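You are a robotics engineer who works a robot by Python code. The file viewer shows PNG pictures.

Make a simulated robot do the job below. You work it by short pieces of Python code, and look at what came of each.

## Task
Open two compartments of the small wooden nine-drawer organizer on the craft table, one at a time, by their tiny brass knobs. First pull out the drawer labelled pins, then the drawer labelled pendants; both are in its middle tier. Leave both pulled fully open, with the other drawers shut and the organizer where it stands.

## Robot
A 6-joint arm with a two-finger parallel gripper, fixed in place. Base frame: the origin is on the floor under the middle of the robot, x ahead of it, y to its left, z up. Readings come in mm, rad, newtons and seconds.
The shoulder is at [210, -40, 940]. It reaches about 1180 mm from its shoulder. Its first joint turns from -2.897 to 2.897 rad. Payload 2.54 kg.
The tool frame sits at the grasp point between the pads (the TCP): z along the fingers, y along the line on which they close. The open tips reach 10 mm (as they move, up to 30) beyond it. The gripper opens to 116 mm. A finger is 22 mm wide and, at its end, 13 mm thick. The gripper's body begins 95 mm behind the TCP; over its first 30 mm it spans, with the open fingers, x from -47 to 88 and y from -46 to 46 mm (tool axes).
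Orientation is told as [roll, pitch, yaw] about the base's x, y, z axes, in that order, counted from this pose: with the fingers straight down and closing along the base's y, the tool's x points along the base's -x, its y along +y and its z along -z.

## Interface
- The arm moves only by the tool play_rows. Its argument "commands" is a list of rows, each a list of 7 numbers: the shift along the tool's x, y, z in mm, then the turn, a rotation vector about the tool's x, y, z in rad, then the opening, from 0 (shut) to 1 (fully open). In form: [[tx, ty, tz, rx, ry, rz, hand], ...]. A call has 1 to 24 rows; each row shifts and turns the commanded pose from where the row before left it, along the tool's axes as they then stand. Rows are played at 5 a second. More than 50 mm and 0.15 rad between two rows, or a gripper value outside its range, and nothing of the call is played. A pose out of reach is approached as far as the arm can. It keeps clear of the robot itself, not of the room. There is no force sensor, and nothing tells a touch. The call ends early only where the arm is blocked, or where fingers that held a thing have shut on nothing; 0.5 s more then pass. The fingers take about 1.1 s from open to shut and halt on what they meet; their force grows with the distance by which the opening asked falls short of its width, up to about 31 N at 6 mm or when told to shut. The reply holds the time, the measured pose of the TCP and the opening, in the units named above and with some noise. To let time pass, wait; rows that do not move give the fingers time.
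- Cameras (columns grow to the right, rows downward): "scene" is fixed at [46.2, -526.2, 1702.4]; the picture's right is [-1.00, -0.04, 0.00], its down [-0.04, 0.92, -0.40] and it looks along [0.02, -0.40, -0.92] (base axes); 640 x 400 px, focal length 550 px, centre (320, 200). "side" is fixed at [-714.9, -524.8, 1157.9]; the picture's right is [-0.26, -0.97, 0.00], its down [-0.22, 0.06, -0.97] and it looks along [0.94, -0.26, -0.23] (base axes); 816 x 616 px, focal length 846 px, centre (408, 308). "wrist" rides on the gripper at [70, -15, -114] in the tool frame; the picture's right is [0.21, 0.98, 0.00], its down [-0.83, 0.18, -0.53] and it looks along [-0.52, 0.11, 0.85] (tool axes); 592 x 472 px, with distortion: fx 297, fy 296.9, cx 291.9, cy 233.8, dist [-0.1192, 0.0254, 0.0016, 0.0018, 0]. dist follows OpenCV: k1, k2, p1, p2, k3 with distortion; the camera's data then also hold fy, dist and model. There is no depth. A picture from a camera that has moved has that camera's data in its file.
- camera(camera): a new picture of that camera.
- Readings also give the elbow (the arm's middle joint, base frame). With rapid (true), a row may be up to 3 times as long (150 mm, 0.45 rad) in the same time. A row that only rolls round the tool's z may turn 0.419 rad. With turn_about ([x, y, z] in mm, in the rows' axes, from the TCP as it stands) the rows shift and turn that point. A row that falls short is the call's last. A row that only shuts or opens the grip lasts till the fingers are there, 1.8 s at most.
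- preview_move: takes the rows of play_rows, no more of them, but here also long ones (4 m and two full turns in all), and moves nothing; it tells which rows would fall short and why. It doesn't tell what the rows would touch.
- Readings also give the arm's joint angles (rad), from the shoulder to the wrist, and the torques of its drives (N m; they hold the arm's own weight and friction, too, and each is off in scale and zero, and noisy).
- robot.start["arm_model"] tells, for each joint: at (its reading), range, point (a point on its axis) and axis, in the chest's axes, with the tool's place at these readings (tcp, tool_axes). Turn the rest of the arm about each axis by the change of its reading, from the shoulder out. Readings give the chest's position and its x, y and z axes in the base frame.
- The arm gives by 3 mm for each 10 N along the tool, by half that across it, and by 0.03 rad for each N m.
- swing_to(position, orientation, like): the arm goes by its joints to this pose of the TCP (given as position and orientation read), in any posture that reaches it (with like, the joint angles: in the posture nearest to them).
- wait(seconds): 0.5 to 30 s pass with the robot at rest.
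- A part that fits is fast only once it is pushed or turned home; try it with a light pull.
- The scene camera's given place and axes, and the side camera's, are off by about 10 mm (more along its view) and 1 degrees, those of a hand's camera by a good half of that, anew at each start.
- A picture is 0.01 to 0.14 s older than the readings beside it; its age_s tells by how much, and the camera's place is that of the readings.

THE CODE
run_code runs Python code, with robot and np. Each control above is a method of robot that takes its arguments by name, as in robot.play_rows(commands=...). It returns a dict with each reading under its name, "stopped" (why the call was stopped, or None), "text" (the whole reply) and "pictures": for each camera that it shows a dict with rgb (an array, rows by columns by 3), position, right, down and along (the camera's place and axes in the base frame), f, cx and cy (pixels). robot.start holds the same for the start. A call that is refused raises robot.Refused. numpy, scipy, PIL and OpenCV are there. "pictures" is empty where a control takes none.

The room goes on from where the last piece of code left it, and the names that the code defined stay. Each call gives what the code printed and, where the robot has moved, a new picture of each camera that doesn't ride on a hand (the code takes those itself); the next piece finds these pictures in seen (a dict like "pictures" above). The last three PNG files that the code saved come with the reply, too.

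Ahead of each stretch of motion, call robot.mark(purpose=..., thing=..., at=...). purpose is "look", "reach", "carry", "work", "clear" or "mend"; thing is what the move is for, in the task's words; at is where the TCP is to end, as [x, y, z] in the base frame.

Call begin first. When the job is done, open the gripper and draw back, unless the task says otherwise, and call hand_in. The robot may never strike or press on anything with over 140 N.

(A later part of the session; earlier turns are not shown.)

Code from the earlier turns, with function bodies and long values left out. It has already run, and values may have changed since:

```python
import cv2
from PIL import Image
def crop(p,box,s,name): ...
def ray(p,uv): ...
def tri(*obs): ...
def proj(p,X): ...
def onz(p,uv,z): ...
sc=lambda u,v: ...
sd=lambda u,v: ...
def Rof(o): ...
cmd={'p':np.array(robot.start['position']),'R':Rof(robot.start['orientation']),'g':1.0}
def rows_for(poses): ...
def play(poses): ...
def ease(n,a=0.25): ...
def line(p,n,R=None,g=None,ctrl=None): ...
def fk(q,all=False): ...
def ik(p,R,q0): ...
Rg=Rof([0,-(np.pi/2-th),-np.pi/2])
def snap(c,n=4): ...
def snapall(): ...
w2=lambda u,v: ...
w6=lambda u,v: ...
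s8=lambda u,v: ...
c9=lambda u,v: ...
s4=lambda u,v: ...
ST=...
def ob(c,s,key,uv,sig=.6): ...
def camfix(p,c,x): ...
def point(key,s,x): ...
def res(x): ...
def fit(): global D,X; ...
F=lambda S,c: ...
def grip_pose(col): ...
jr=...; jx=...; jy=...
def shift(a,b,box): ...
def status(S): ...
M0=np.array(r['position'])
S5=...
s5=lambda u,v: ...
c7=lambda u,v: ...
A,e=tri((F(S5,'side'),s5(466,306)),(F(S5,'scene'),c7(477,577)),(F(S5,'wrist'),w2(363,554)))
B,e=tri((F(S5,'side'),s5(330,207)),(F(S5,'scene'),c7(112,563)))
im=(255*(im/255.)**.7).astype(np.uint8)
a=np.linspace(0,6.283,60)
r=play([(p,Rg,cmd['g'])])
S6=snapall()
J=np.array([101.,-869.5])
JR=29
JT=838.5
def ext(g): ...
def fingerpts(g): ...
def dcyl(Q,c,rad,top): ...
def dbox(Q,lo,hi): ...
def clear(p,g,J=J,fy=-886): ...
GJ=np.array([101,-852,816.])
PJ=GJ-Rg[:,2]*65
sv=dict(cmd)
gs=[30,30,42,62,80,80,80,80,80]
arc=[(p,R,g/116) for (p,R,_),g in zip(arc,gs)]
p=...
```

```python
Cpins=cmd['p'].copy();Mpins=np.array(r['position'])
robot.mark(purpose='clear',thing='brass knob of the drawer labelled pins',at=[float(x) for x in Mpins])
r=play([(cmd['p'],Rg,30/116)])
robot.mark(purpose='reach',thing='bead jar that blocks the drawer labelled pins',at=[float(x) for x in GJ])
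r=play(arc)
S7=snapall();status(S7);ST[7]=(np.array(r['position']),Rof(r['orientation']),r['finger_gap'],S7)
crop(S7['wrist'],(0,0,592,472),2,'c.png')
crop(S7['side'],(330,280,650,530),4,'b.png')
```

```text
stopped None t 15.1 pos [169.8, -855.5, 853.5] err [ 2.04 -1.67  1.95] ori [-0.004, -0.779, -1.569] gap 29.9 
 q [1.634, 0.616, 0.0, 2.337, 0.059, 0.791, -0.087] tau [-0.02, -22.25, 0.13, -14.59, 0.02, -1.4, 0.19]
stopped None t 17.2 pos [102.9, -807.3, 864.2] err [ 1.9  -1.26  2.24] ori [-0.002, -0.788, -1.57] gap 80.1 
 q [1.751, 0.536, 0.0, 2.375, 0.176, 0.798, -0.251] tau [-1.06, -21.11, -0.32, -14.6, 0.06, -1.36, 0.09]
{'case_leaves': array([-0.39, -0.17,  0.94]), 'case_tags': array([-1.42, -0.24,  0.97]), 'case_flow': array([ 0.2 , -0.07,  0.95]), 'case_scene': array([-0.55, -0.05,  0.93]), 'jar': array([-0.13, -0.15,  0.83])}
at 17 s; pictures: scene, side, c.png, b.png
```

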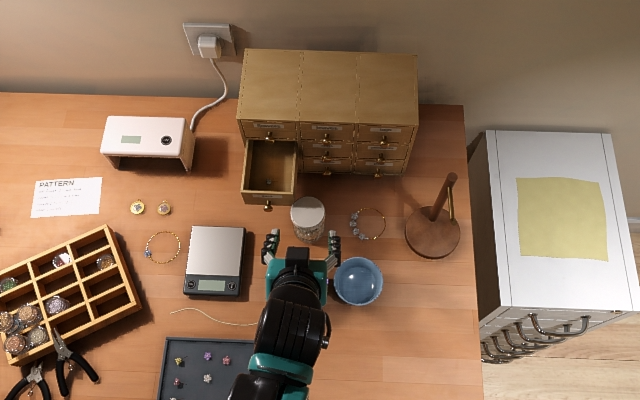

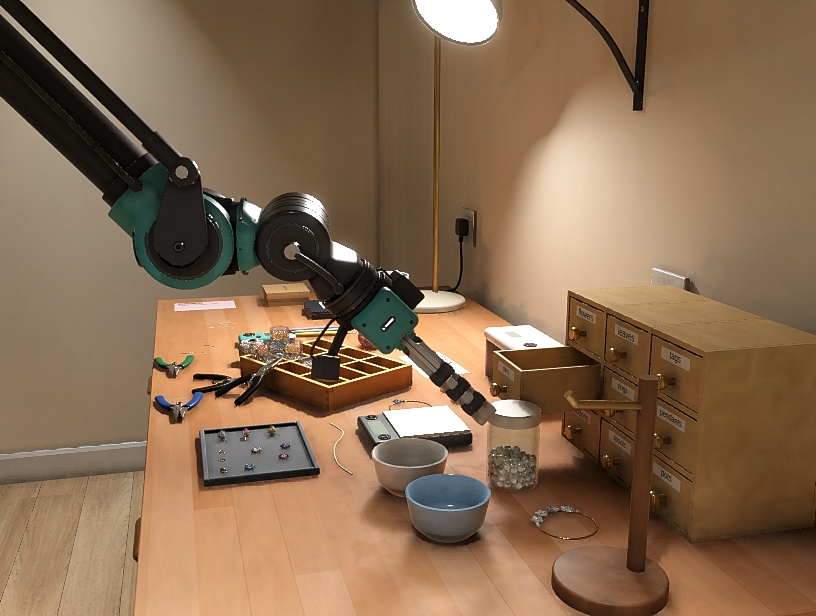

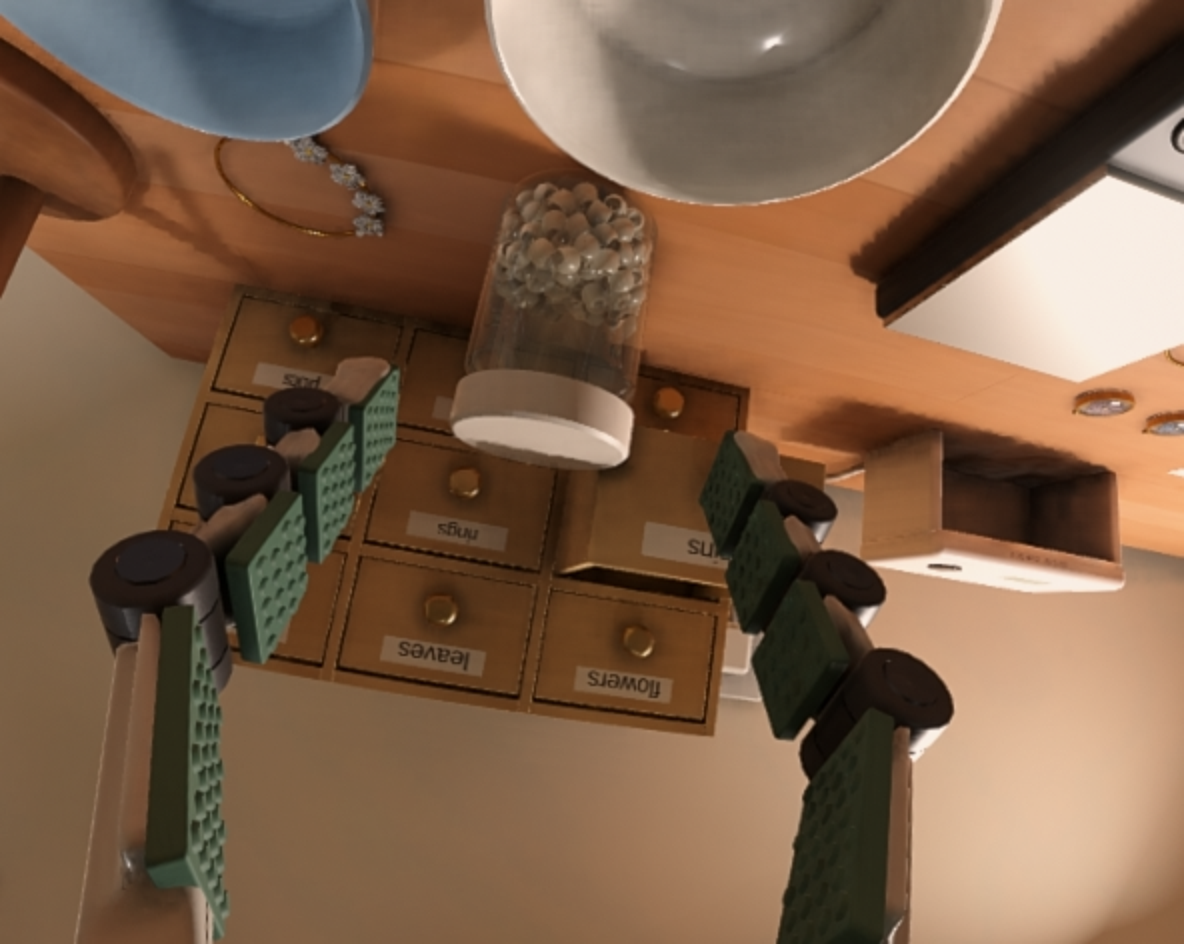

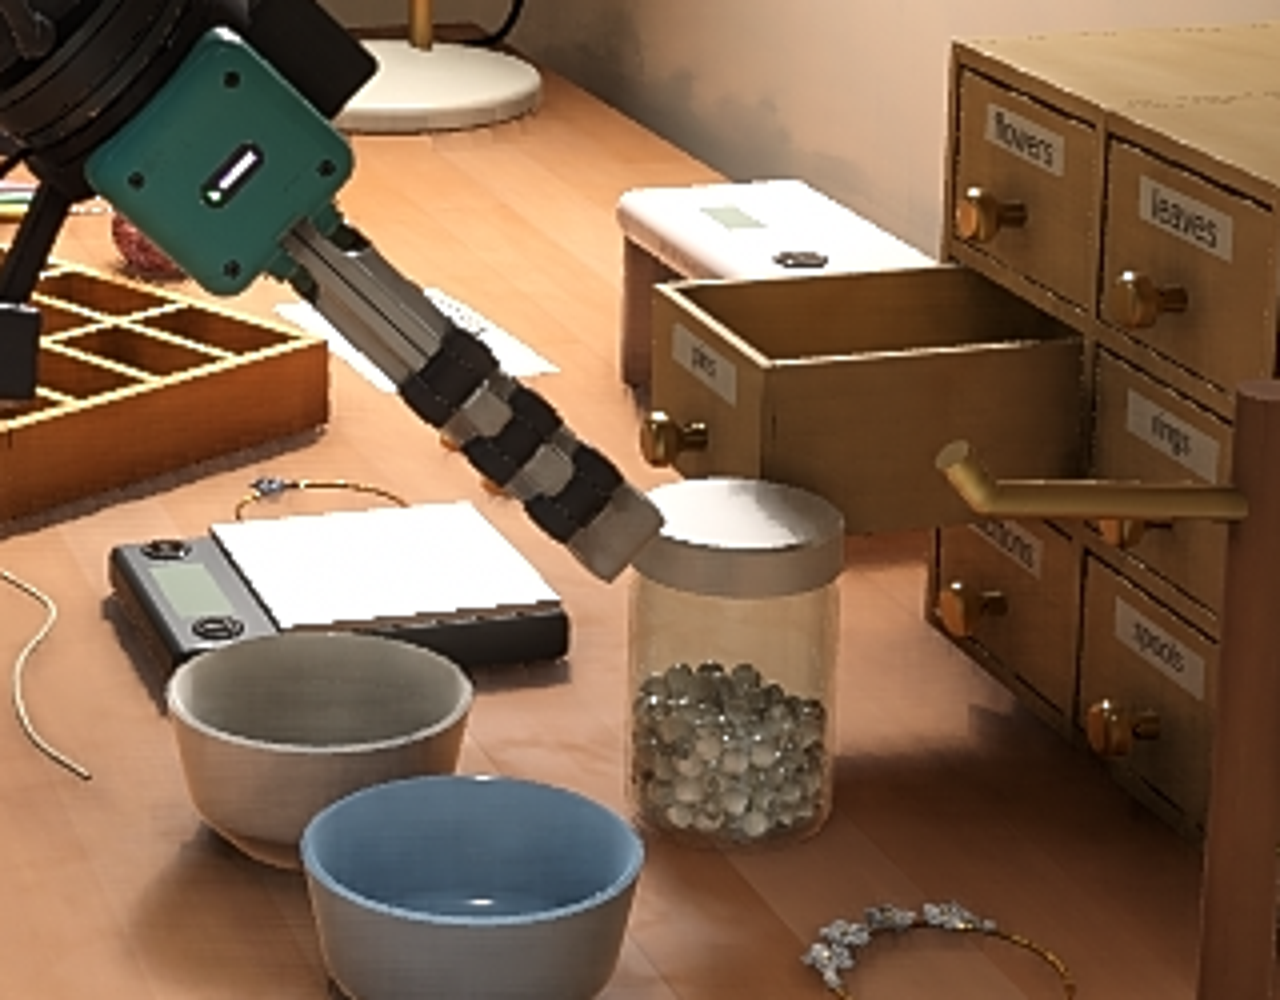

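```python
def ony(p,uv,y):
    o,d=ray(p,uv);return o+d*(y-o[1])/d[1]
a_,b_=ony(F(S7,'wrist'),w2(451,424),-869.5),ony(F(S7,'wrist'),w2(630,452),-869.5);print(a_,b_,(a_+b_)/2)
jxn=(a_[0]+b_[0])/2;assert abs(jxn-101)<3
tgt=np.array([(jxn+101)/2-1.5,-851.5,815]);print(tgt)
r=play(line(tgt,6)+[(tgt,Rg,50/116)])
S8=snapall();status(S8)
crop(S8['wrist'],(0,0,592,472),2,'c.png')
crop(S8['side'],(330,280,650,530),4,'b.png')
```

```text
[  72.26 -869.5   836.08] [ 132.17 -869.5   833.77] [ 102.21 -869.5   834.93]
[ 100.11 -851.5   815.  ]
stopped None t 19.6 pos [98.4, -851.0, 816.7] err [-1.71  0.5   1.7 ] ori [-0.005, -0.786, -1.57] gap 58.1 
 q [1.742, 0.682, 0.0, 2.409, 0.166, 0.796, -0.239] tau [-0.34, -22.77, -0.22, -14.24, 0.0, -1.33, 0.18]
{'case_leaves': array([-0.39, -0.18,  0.94]), 'case_tags': array([-1.4 , -0.25,  0.97]), 'case_flow': array([ 0.21, -0.08,  0.95]), 'case_scene': array([-0.53, -0.04,  0.93]), 'jar': array([-0.12,  0.09,  0.57])}
at 20 s; pictures: scene, side, c.png, b.png
```

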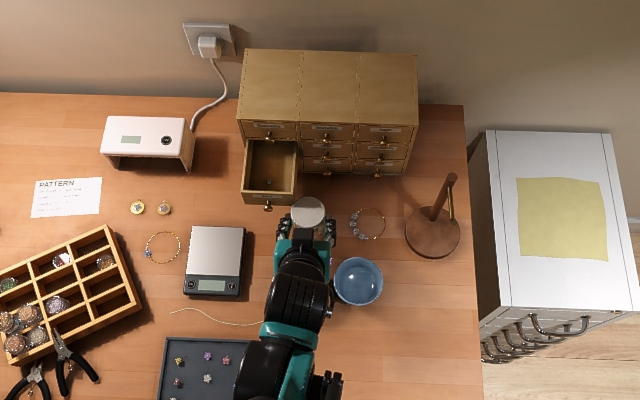

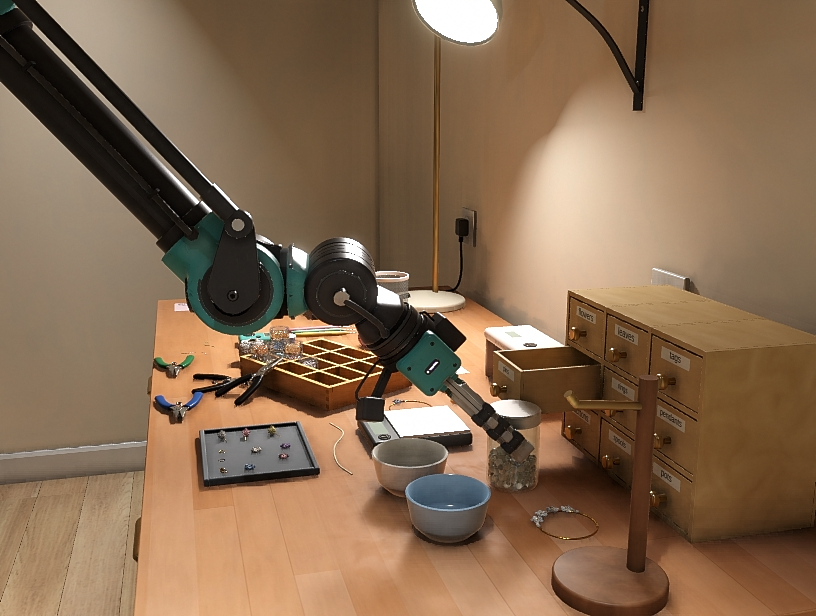

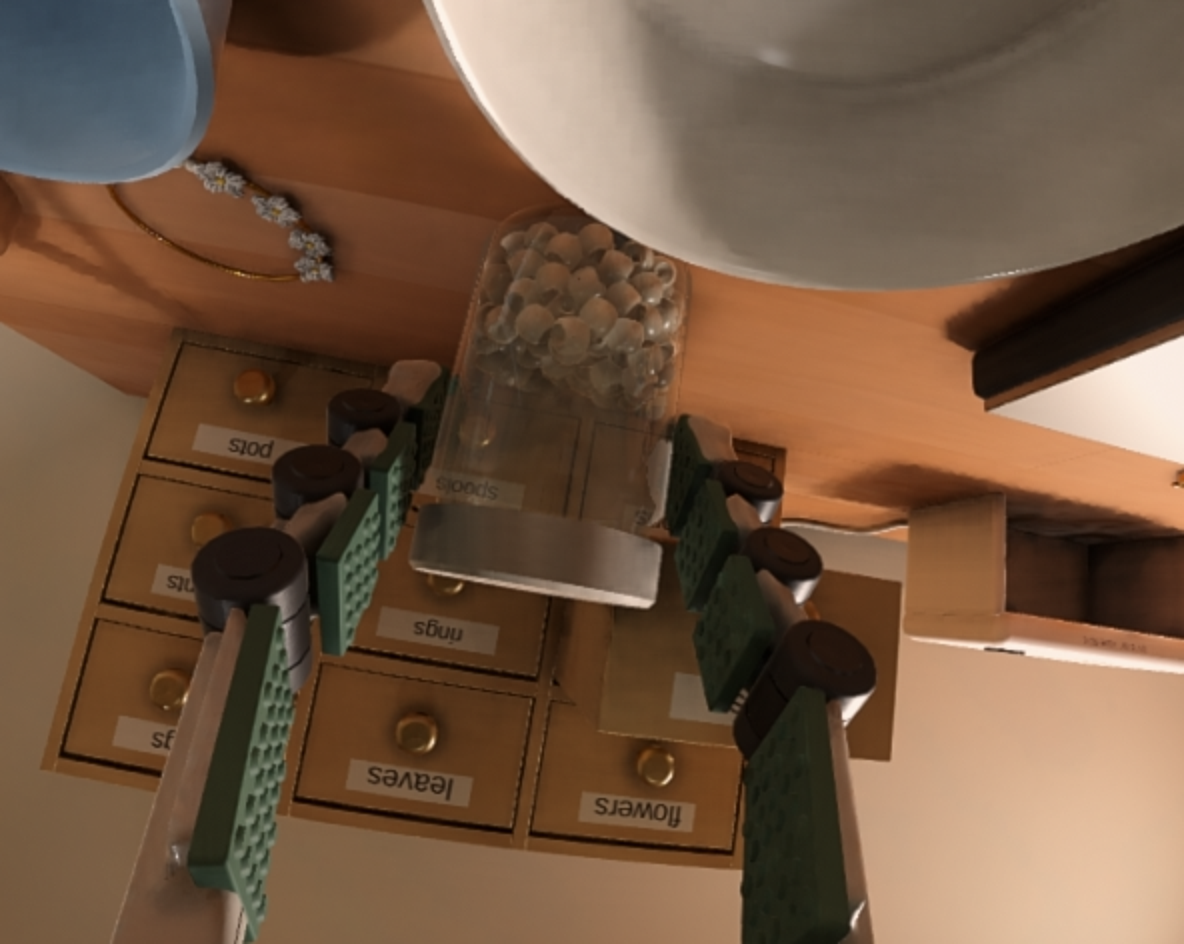

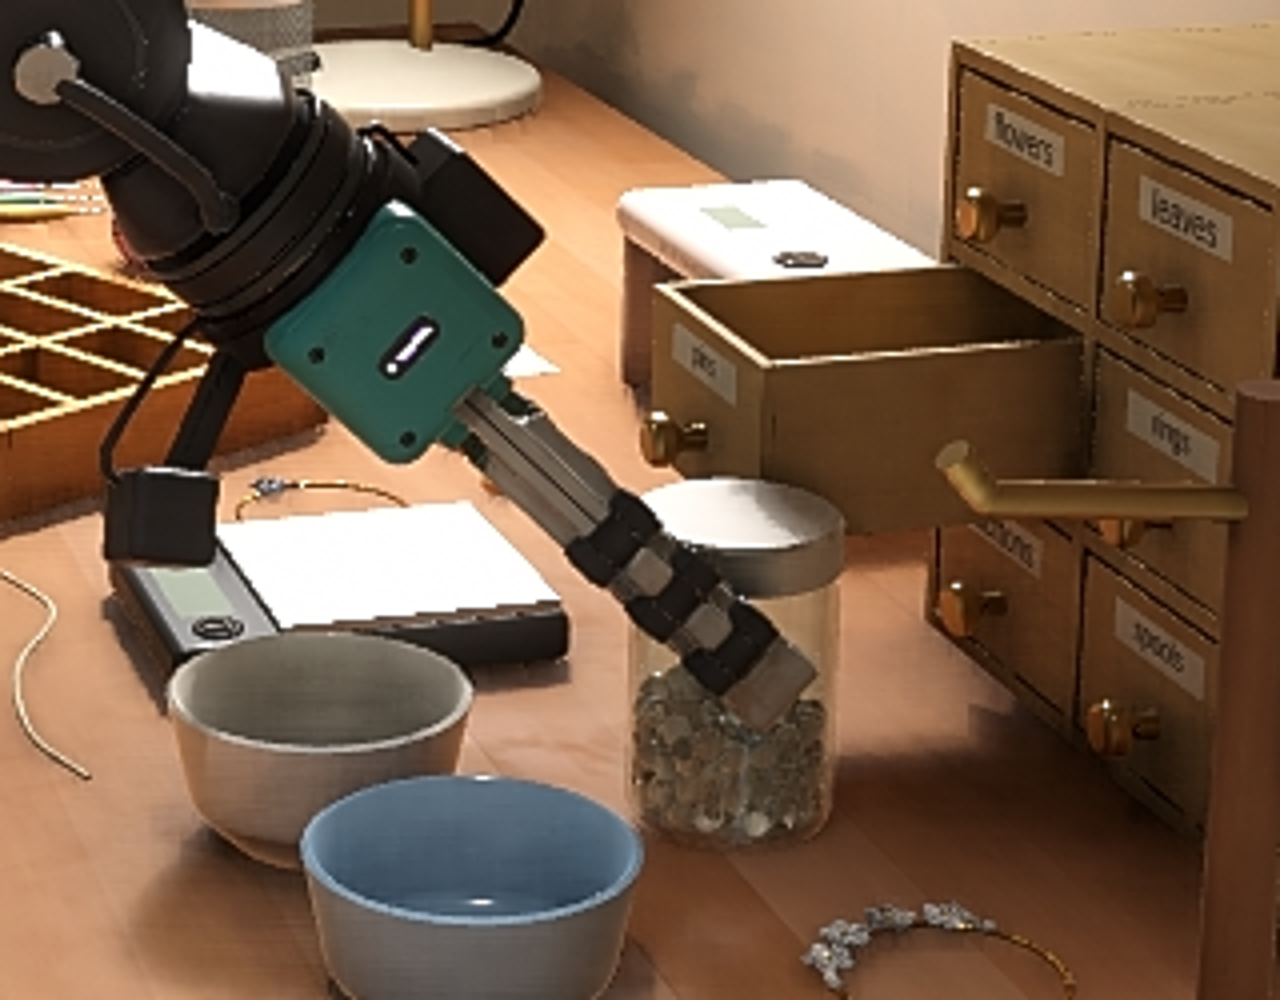

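```python
p0=cmd['p'].copy();g=cmd['g']
robot.mark(purpose='carry',thing='bead jar that blocks the drawer labelled pins',at=[float(x) for x in p0+[-20,0,0]])
r=play([(p0+d,Rg,g) for d in ([-1,.5,3],[-4,1,6],[-10,1,7],[-16,1,6],[-19.5,.5,3],[-20,.5,.8],[-20,.5,-.5])])
S9=snapall();status(S9)
print('jar in hand',shift(S8['wrist'],S9['wrist'],(245,110,335,190)),shift(S8['wrist'],S9['wrist'],(215,255,325,290)))
crop(S9['side'],(330,280,650,530),4,'b.png')
J2=J+[-20,0]
# return path to the knob
Gp=np.array([167.4,-854.6,852.0]);Pp=Gp-Rg[:,2]*20
sv=dict(cmd);back=line(Pp,13,ctrl=[[80,-790,878],[85,-765,900],[168,-780,915]])
gs=[78]*6+[64,48,32,32,32,32,32];back=[(p,R,g/116) for (p,R,_),g in zip(back,gs)]
for p,R,g in back:print(p,g*116,clear(p,g*116,J2),clear(p,78,J2)[:3])
```

```text
stopped None t 21.3 pos [79.6, -853.8, 816.5] err [-0.51 -2.8   2.  ] ori [-0.005, -0.786, -1.567] gap 57.7 
 q [1.772, 0.691, 0.0, 2.4, 0.195, 0.803, -0.281] tau [-1.06, -21.52, 0.65, -12.13, -0.05, -0.93, 0.19]
{'case_leaves': array([-0.4 , -0.17,  0.94]), 'case_tags': array([-1.42, -0.24,  0.97]), 'case_flow': array([ 0.21, -0.07,  0.95]), 'case_scene': array([-0.54, -0.05,  0.93]), 'jar': array([7.81, 7.43, 0.56])}
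jar in hand [0.04 0.06 0.79] [ 0.07 -0.08  0.88]
[  80.11 -847.18  818.47] 78.0 [ 9.11 16.89 21.34 29.42 30.49] [ 9.11 16.89 21.34]
[  80.27 -836.42  829.62] 78.0 [ 9.95 23.73 26.29 38.74 31.33] [ 9.95 23.73 26.29]
[  81.41 -820.7   845.97] 78.0 [15.9  39.45 33.78 41.23 35.23] [15.9  39.45 33.78]
[  85.23 -804.57  863.32] 78.0 [27.46 55.58 44.24 46.52 44.56] [27.46 55.58 44.24]
[  92.39 -793.08  877.04] 78.0 [40.17 67.07 55.38 57.62 57.3 ] [40.17 67.07 55.38]
[ 102.96 -786.5   887.13] 78.0 [48.66 73.75 63.79 67.51 67.59] [48.66 73.75 63.79]
[ 116.42 -784.95  893.55] 64.0 [50.09 73.88 65.76 72.31 75.74] [52.72 75.89 68.26]
[ 131.62 -788.56  896.  ] 48.0 [48.67 69.36 62.62 73.31 86.92] [51.84 72.7  66.69]
[ 146.79 -797.46  893.96] 32.0 [ 47.68  60.07  54.08  72.   100.9 ] [45.14 63.59 59.26]
[ 159.41 -811.6   886.75] 32.0 [ 41.63  45.45  38.75  69.49 107.12] [33.71 48.67 48.61]
[ 165.72 -826.32  876.98] 32.0 [ 34.73  30.73  22.19  69.24 109.46] [21.21 33.83 38.62]
[ 167.32 -836.73  869.11] 32.0 [ 30.34  20.32  11.33  69.46 110.18] [12.54 23.42 32.98]
[ 167.4  -840.46  866.14] 32.0 [ 29.11  16.59   8.45  69.06 110.22] [ 9.61 19.69 31.51]
at 21 s; pictures: scene, side, b.png
```

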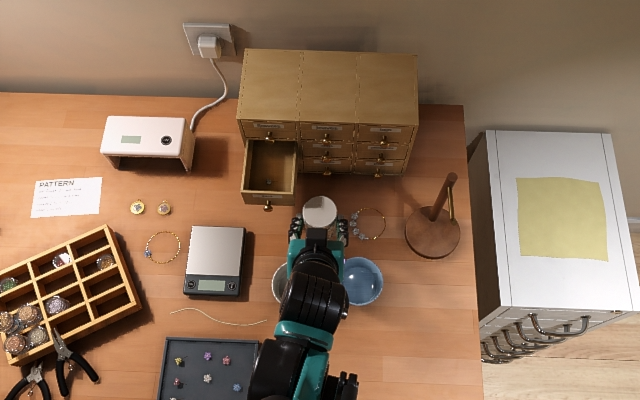

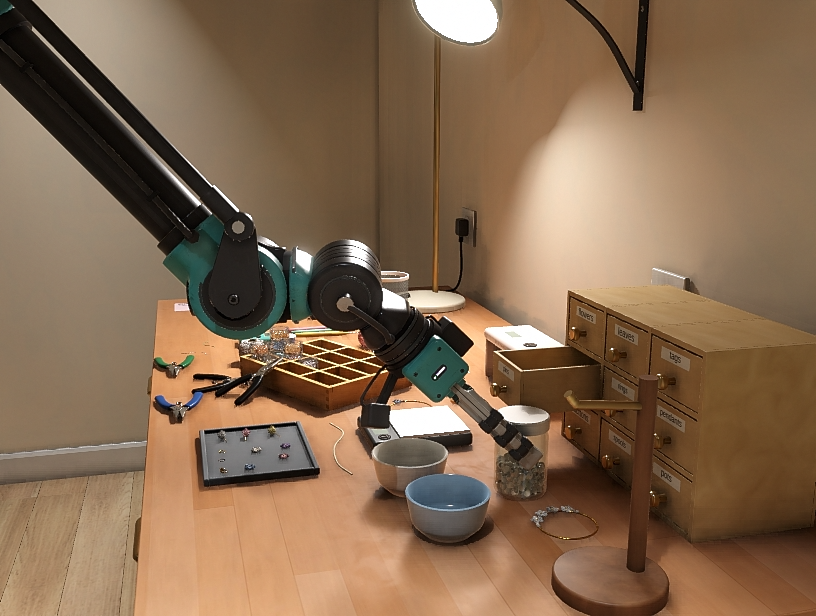

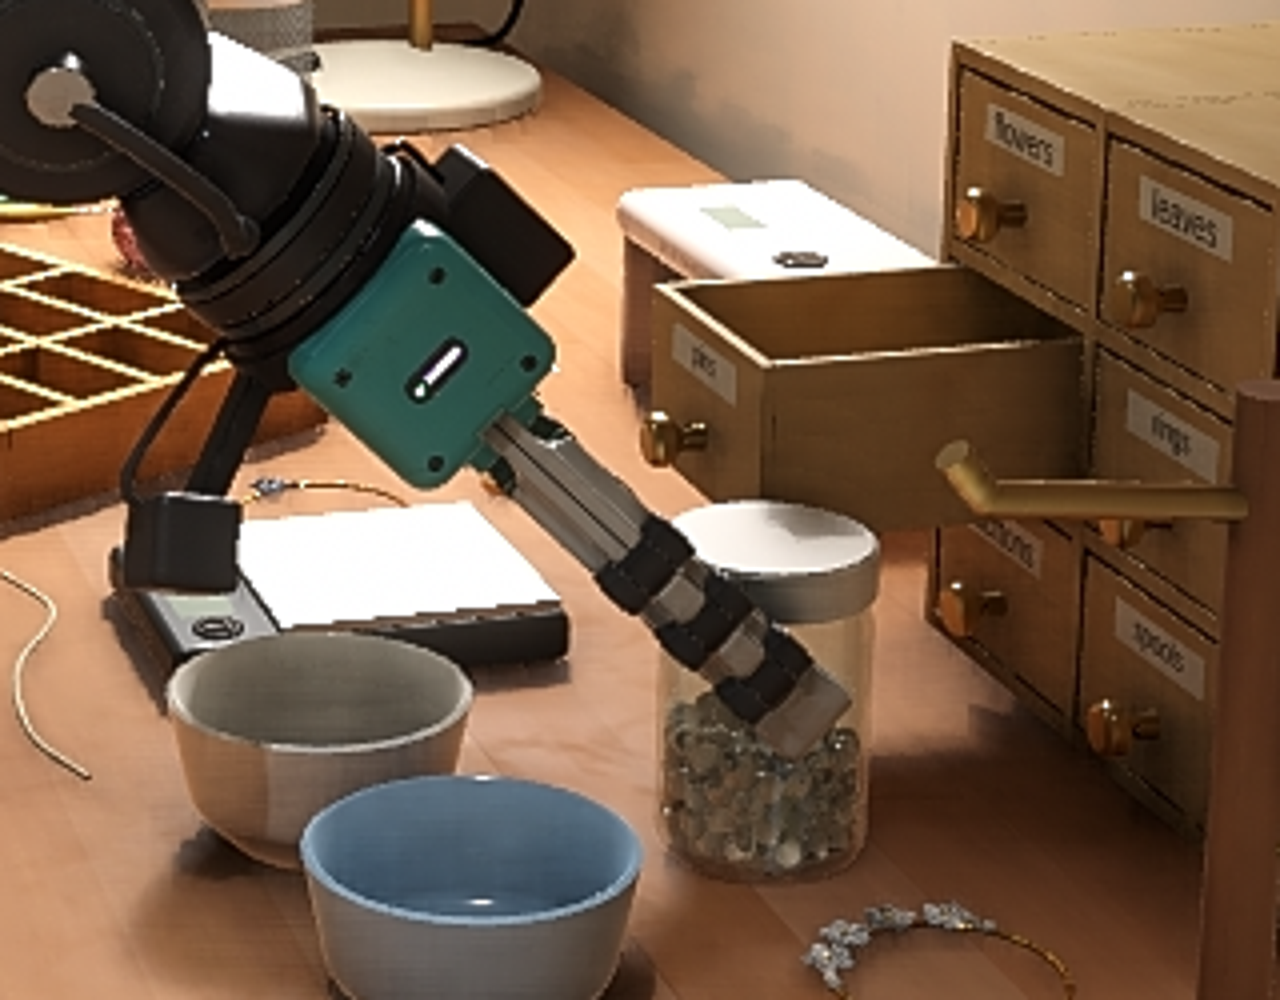

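```python
robot.mark(purpose='clear',thing='bead jar',at=[float(x) for x in cmd['p']])
r=play([(cmd['p'],Rg,78/116)])
Gp=np.array([167.0,Cpins[1]+.3,851.3]);print(Cpins,Gp)
back=line(Gp,14,ctrl=[[80,-785,883],[100,-755,905],[172,-785,915]])
gs=[78]*6+[64,48,32,32,32,32,32,32];back=[(p,R,g/116) for (p,R,_),g in zip(back,gs)]
cl=np.array([clear(p,g*116,J2) for p,R,g in back]);print(cl.min(0));assert cl.min()>2
robot.mark(purpose='reach',thing='brass knob of the drawer labelled pins',at=[float(x) for x in Gp])
r=play(back)
S10=snapall();status(S10)
print('label vs earlier grip',shift(S6['wrist'],S10['wrist'],(262,255,290,282)))
crop(S10['wrist'],(50,0,400,320),4,'c.png')
crop(S10['side'],(430,310,650,520),5,'b.png')
```

```text
stopped None t 22.3 pos [79.1, -853.6, 816.3] err [-1.01 -2.6   1.8 ] ori [-0.005, -0.786, -1.567] gap 78.1 
 q [1.772, 0.695, 0.0, 2.402, 0.194, 0.803, -0.281] tau [-0.33, -24.09, 0.61, -15.19, 0.06, -1.31, 0.15]
[ 167.76 -853.83  851.55] [ 167.   -853.53  851.3 ]
[ 9.12  3.51  7.   29.15 30.18]
stopped None t 25.6 pos [167.3, -856.0, 853.3] err [ 0.3  -2.47  2.  ] ori [-0.002, -0.78, -1.573] gap 31.5 
 q [1.637, 0.616, 0.0, 2.335, 0.065, 0.791, -0.091] tau [-0.48, -22.64, 0.01, -15.62, 0.13, -1.35, 0.23]
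{'case_leaves': array([-0.4 , -0.16,  0.94]), 'case_tags': array([-1.41, -0.23,  0.97]), 'case_flow': array([ 0.21, -0.09,  0.95]), 'case_scene': array([-0.54, -0.05,  0.93]), 'jar': array([7.92, 7.29, 0.73])}
label vs earlier grip [ 2.49 -1.31  0.97]
at 26 s; pictures: scene, side, c.png, b.png
```

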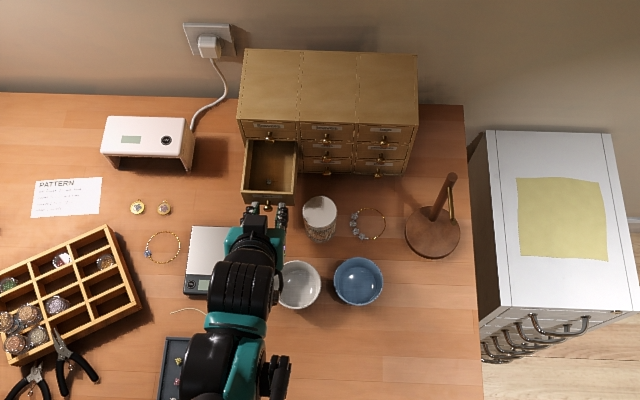

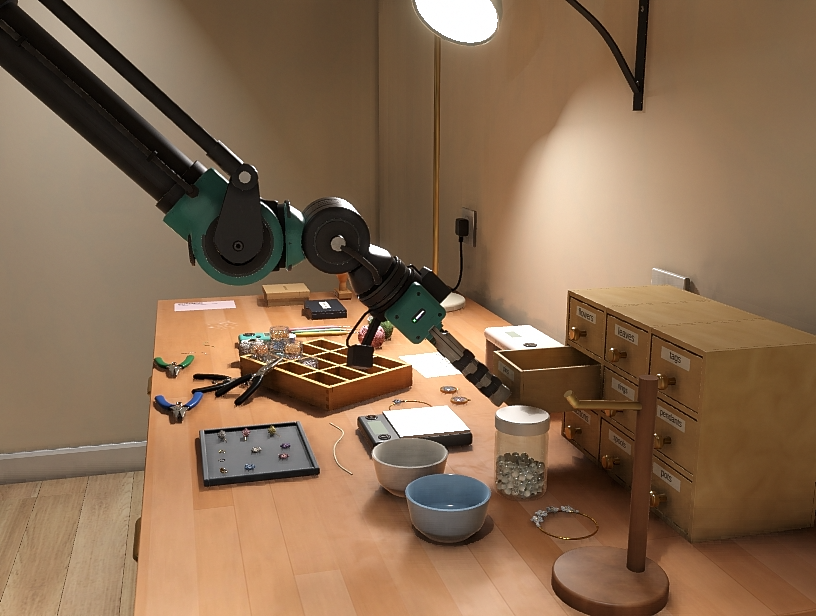

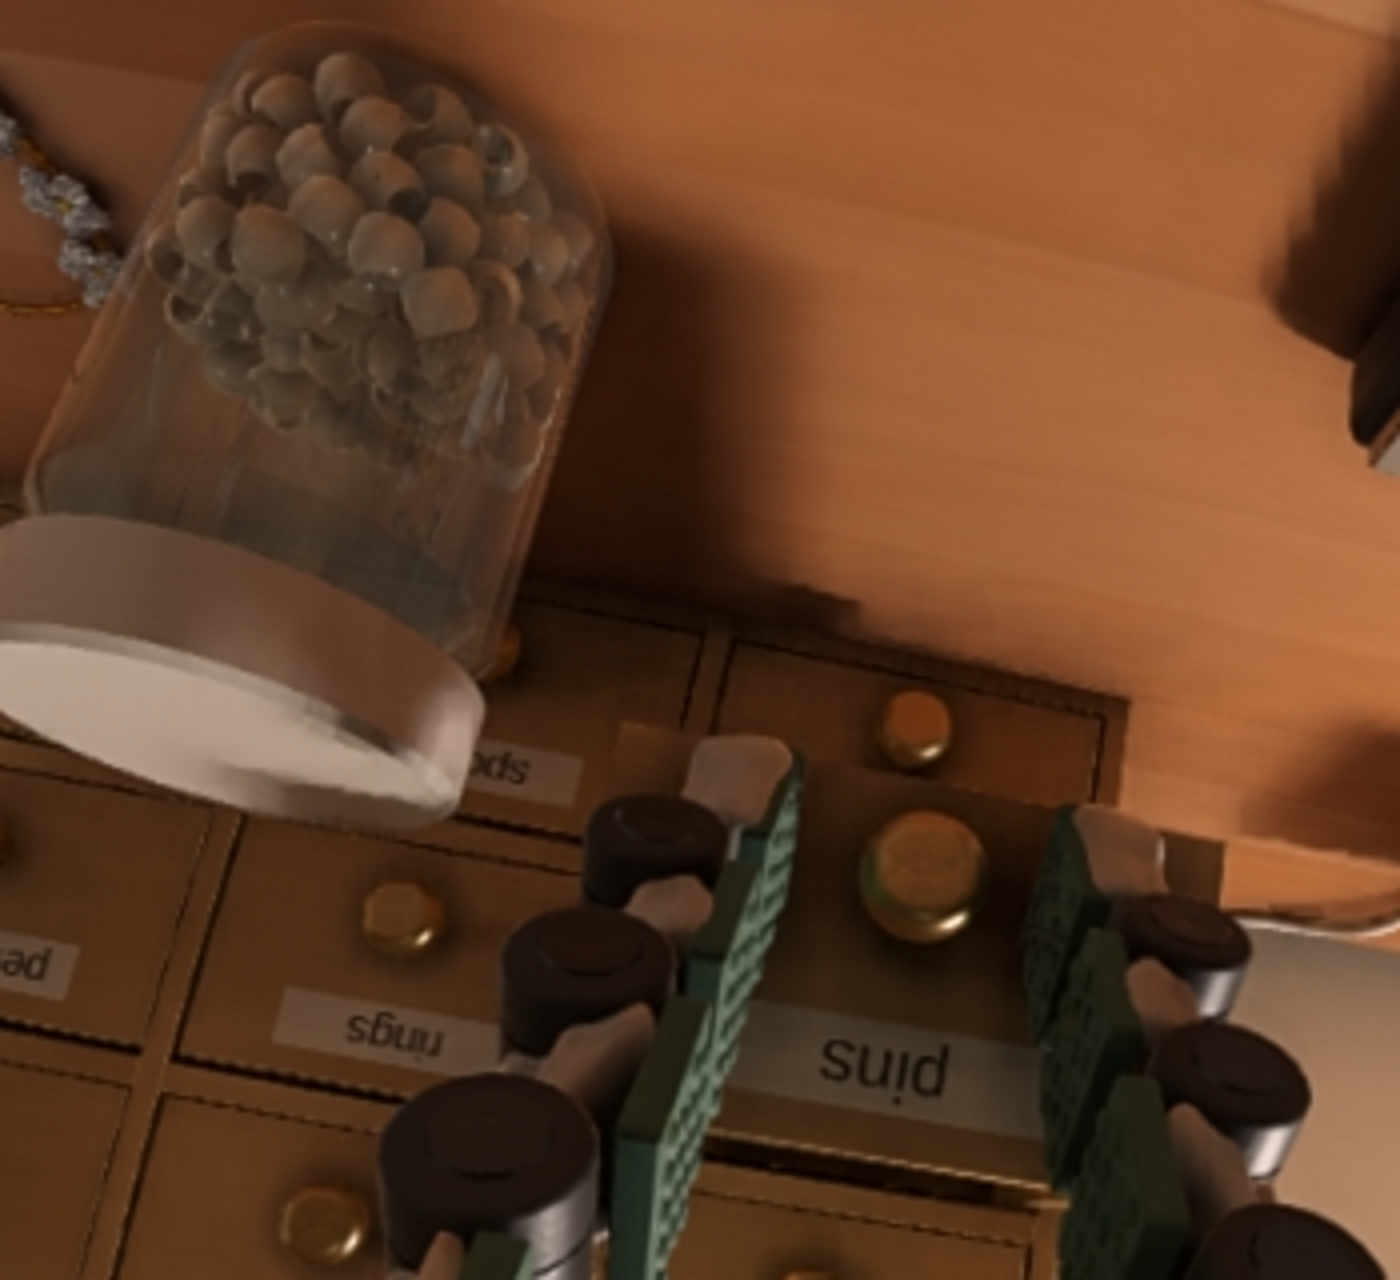

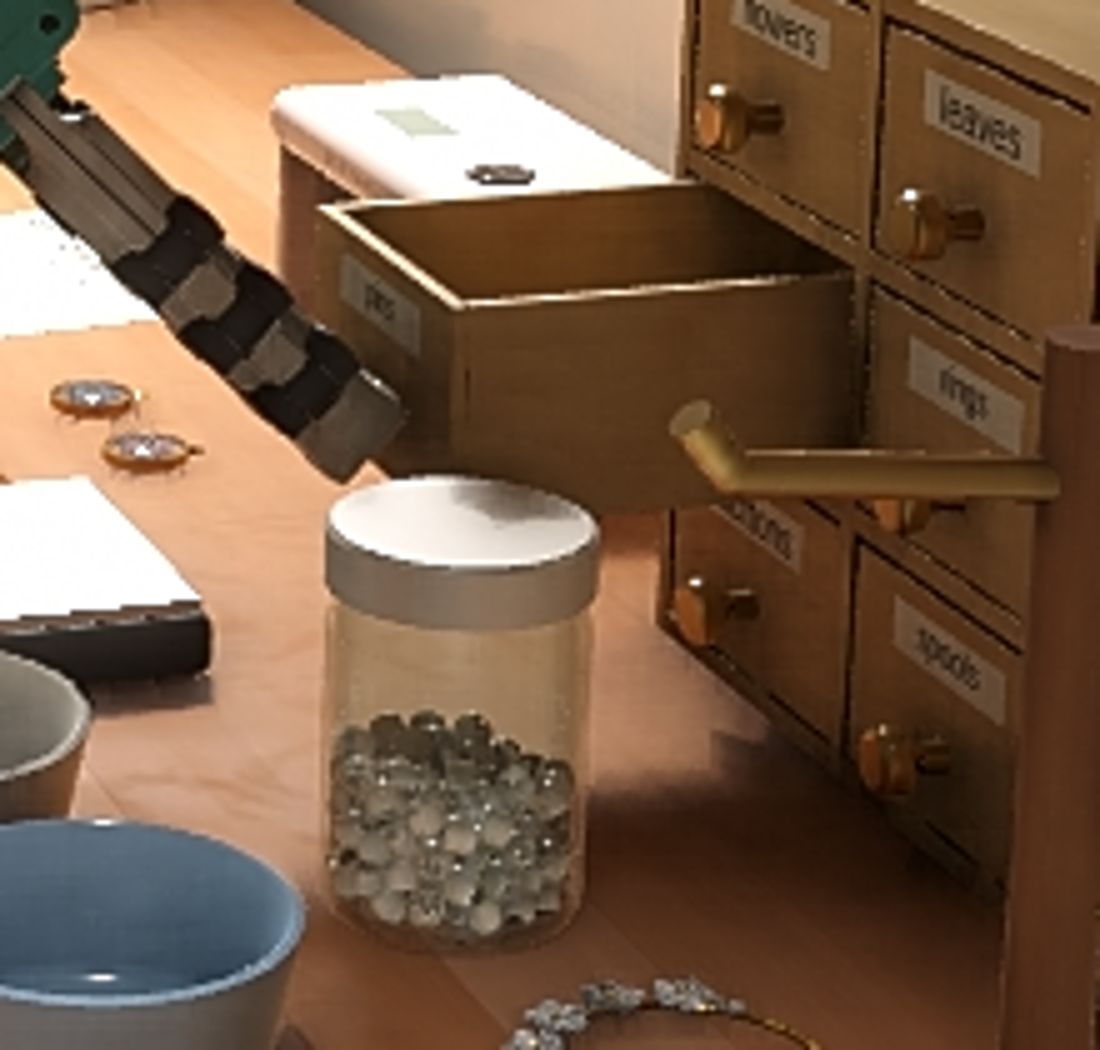

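```python
robot.mark(purpose='work',thing='drawer labelled pins',at=[167.5,-846.,852.])
C1=cmd['p'].copy();last=S10;tot=0
for i,d in enumerate((5,10,15)):
    p=C1+[.3,d,0]
    r=play(([(cmd['p'],Rg,9/116)] if i==0 else [])+[((cmd['p']+p)/2,Rg,9/116),(p,Rg,9/116)])
    S11=snapall();o=status(S11)
    k=int(round(tot));ds=shift(last['side'],S11['side'],(490+k,346,528+k,380));tot+=ds[0]
    cs=shift(S10['side'],S11['side'],(566,288,604,326));last=S11
    print('cmd',d,'drawer step mm',-ds[0]/.86,'total',99.3-tot/.86,'case px',cs,'label',shift(S6['wrist'],S11['wrist'],(262,255,290,282)))
    if r['stopped'] or abs(cs[0])>.25 or -ds[0]/.86<3: break
crop(S11['side'],(430,310,650,520),5,'b.png')
crop(S11['scene'],(225,110,345,250),7,'a.png')
```

```text
stopped None t 27.3 pos [167.8, -852.4, 853.1] err [ 0.5  -3.87  1.8 ] ori [-0.001, -0.789, -1.57] gap 15.7 
 q [1.639, 0.613, 0.0, 2.349, 0.068, 0.78, -0.096] tau [-2.21, -23.9, -0.15, -12.94, 0.14, -0.54, 0.18]
{'case_leaves': array([-1.84, -0.11,  0.95]), 'case_tags': array([-2.05, -0.21,  0.93]), 'case_flow': array([-1.83, -0.06,  0.96]), 'case_scene': array([-0.59,  0.9 ,  0.96]), 'jar': array([7.9 , 7.28, 0.73])}
cmd 5 drawer step mm 2.0677433457485463 total 101.36774334574855 case px [-1.95  0.05  0.98] label [ 0.42 -0.69  0.98]
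at 27 s; pictures: scene, side, b.png, a.png
```

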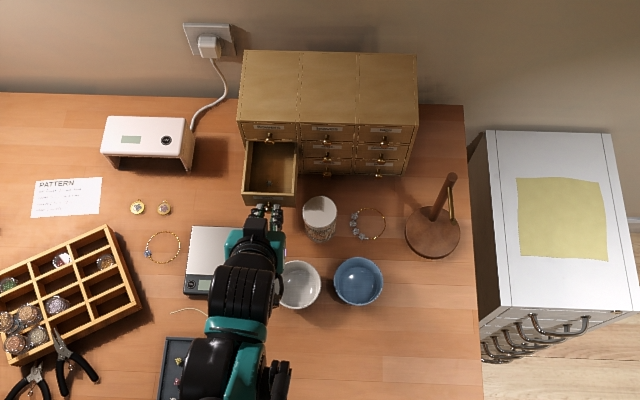

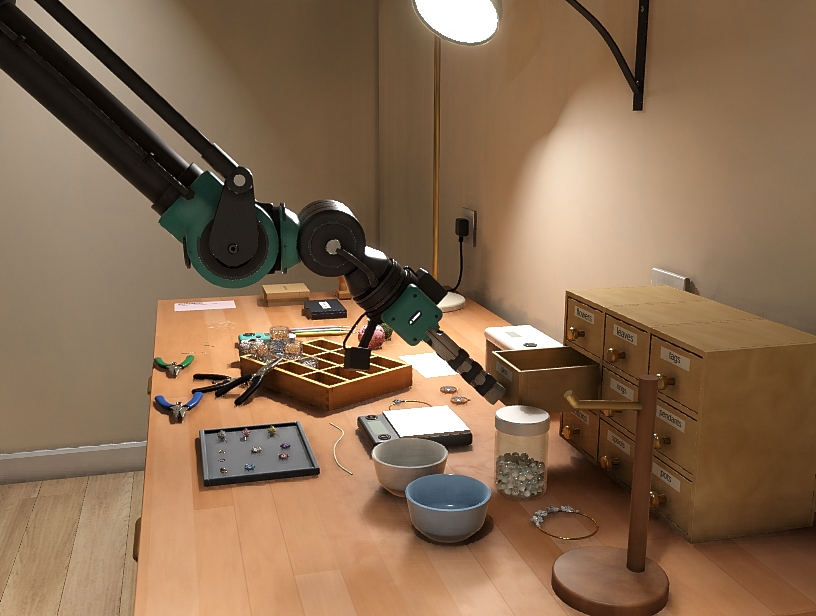

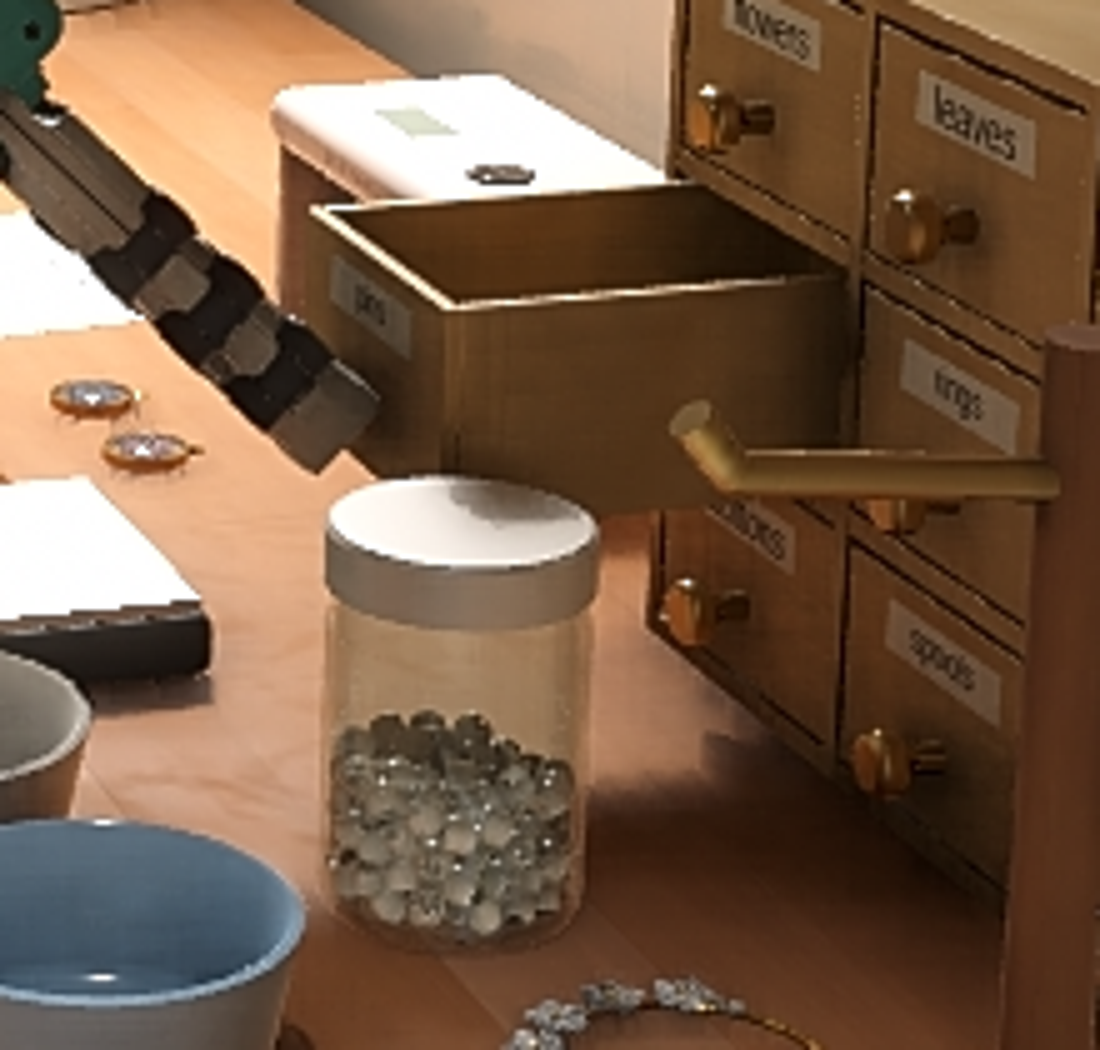

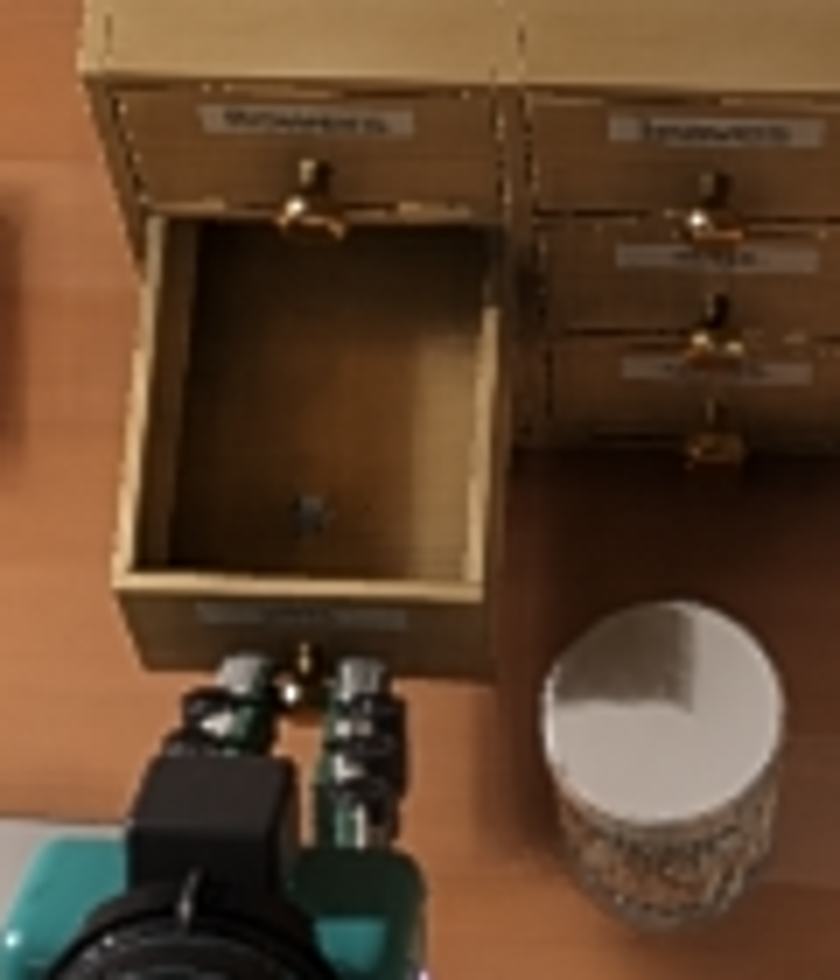

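```python
robot.mark(purpose='clear',thing='brass knob of the drawer labelled pins',at=[float(x) for x in r['position']])
r=play([(cmd['p'],Rg,32/116)])
G2=grip_pose(-1)+[.9,2.0,0];print(G2)
off=np.array([0,-2.,1.3])
tr=line(G2-off-Rg[:,2]*14,15,ctrl=[[168,-775,915],[20,-820,905],[-25,-880,922]])
cl=np.array([np.r_[clear(p,32,J2,-883.5),dcyl(p+fingerpts(32)@Rg.T,[-123,-850],15,945)] for p,R,g in tr]);print(np.c_[[p for p,_,_ in tr],cl]);assert cl.min()>4
print(robot.preview_move(commands=rows_for(tr))['text'])
robot.mark(purpose='reach',thing='brass knob of the drawer labelled pendants',at=[float(x) for x in G2])
r=play(tr)
S12=snapall();status(S12);ST[12]=(np.array(r['position']),Rof(r['orientation']),r['finger_gap'],S12)
crop(S12['wrist'],(0,0,592,472),2,'c.png')
crop(S12['wrist'],(180,120,400,320),5,'a.png')
crop(S12['side'],(540,330,740,520),6,'b.png')
```

```text
stopped None t 28.1 pos [169.2, -850.1, 852.7] err [ 1.9  -1.57  1.4 ] ori [-0.001, -0.783, -1.569] gap 31.4 
 q [1.637, 0.609, 0.0, 2.346, 0.065, 0.789, -0.093] tau [-0.88, -21.02, 0.17, -15.05, -0.07, -1.27, 0.24]
[ -24.47 -951.13  851.55]
[[ 167.21 -845.12  854.28   23.89    9.43    7.21   63.04  100.64  232.48]
 [ 165.52 -836.1   862.47   27.39   18.44    6.32   63.4   105.15  232.88]
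 [ 158.59 -824.72  873.96   28.29   29.83   18.74   65.    102.03  228.76]
 [ 142.31 -815.65  886.15   29.23   38.9    33.7    69.98   97.42  213.03]
 [ 118.88 -813.36  895.39   31.51   42.16   43.47   77.94   91.3   189.9 ]
 [  92.32 -817.5   901.42   35.38   40.04   57.67   84.7    87.82  163.06]
 [  65.19 -826.81  904.8    37.35   44.36   76.14   92.72   88.81  135.35]
 [  39.58 -840.14  905.8    38.35   59.9    96.75  105.07   93.59  109.58]
 [  17.15 -856.5   904.39   37.32   75.66  113.56  116.11  101.31   87.15]
 [  -0.95 -875.01  900.19   42.28   88.29  128.68  114.02  109.81   69.05]
 [ -14.01 -894.93  892.55   49.92  100.06  139.66  110.54  103.5    53.83]
 [ -21.37 -914.06  881.6    55.08  107.37  147.3   105.39   92.55   40.99]
 [ -23.94 -928.04  870.82   58.5   109.94  150.33  100.31   81.77   38.09]
 [ -24.46 -936.45  862.99   59.17  110.46  149.73   96.79   73.94   37.55]
 [ -24.47 -939.24  860.14   59.14  110.47  148.28   95.58   71.09   37.58]]
every row is in reach
stopped None t 31.4 pos [-23.6, -940.5, 860.6] err [ 0.87 -1.26  0.46] ori [-0.001, -0.781, -1.569] gap 31.4 
 q [1.883, 0.82, 0.0, 2.121, 0.295, 0.834, -0.428] tau [-0.05, -27.65, 0.12, -16.43, 0.22, -1.34, 0.12]
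{'case_leaves': array([-2.04, -0.16,  0.96]), 'case_tags': array([-2.16, -0.23,  0.94]), 'case_flow': array([8.84, 4.82, 0.36]), 'case_scene': array([-0.61,  0.99,  0.95]), 'jar': array([7.66, 7.29, 0.63])}
at 31 s; pictures: scene, side, c.png, a.png, b.png
```

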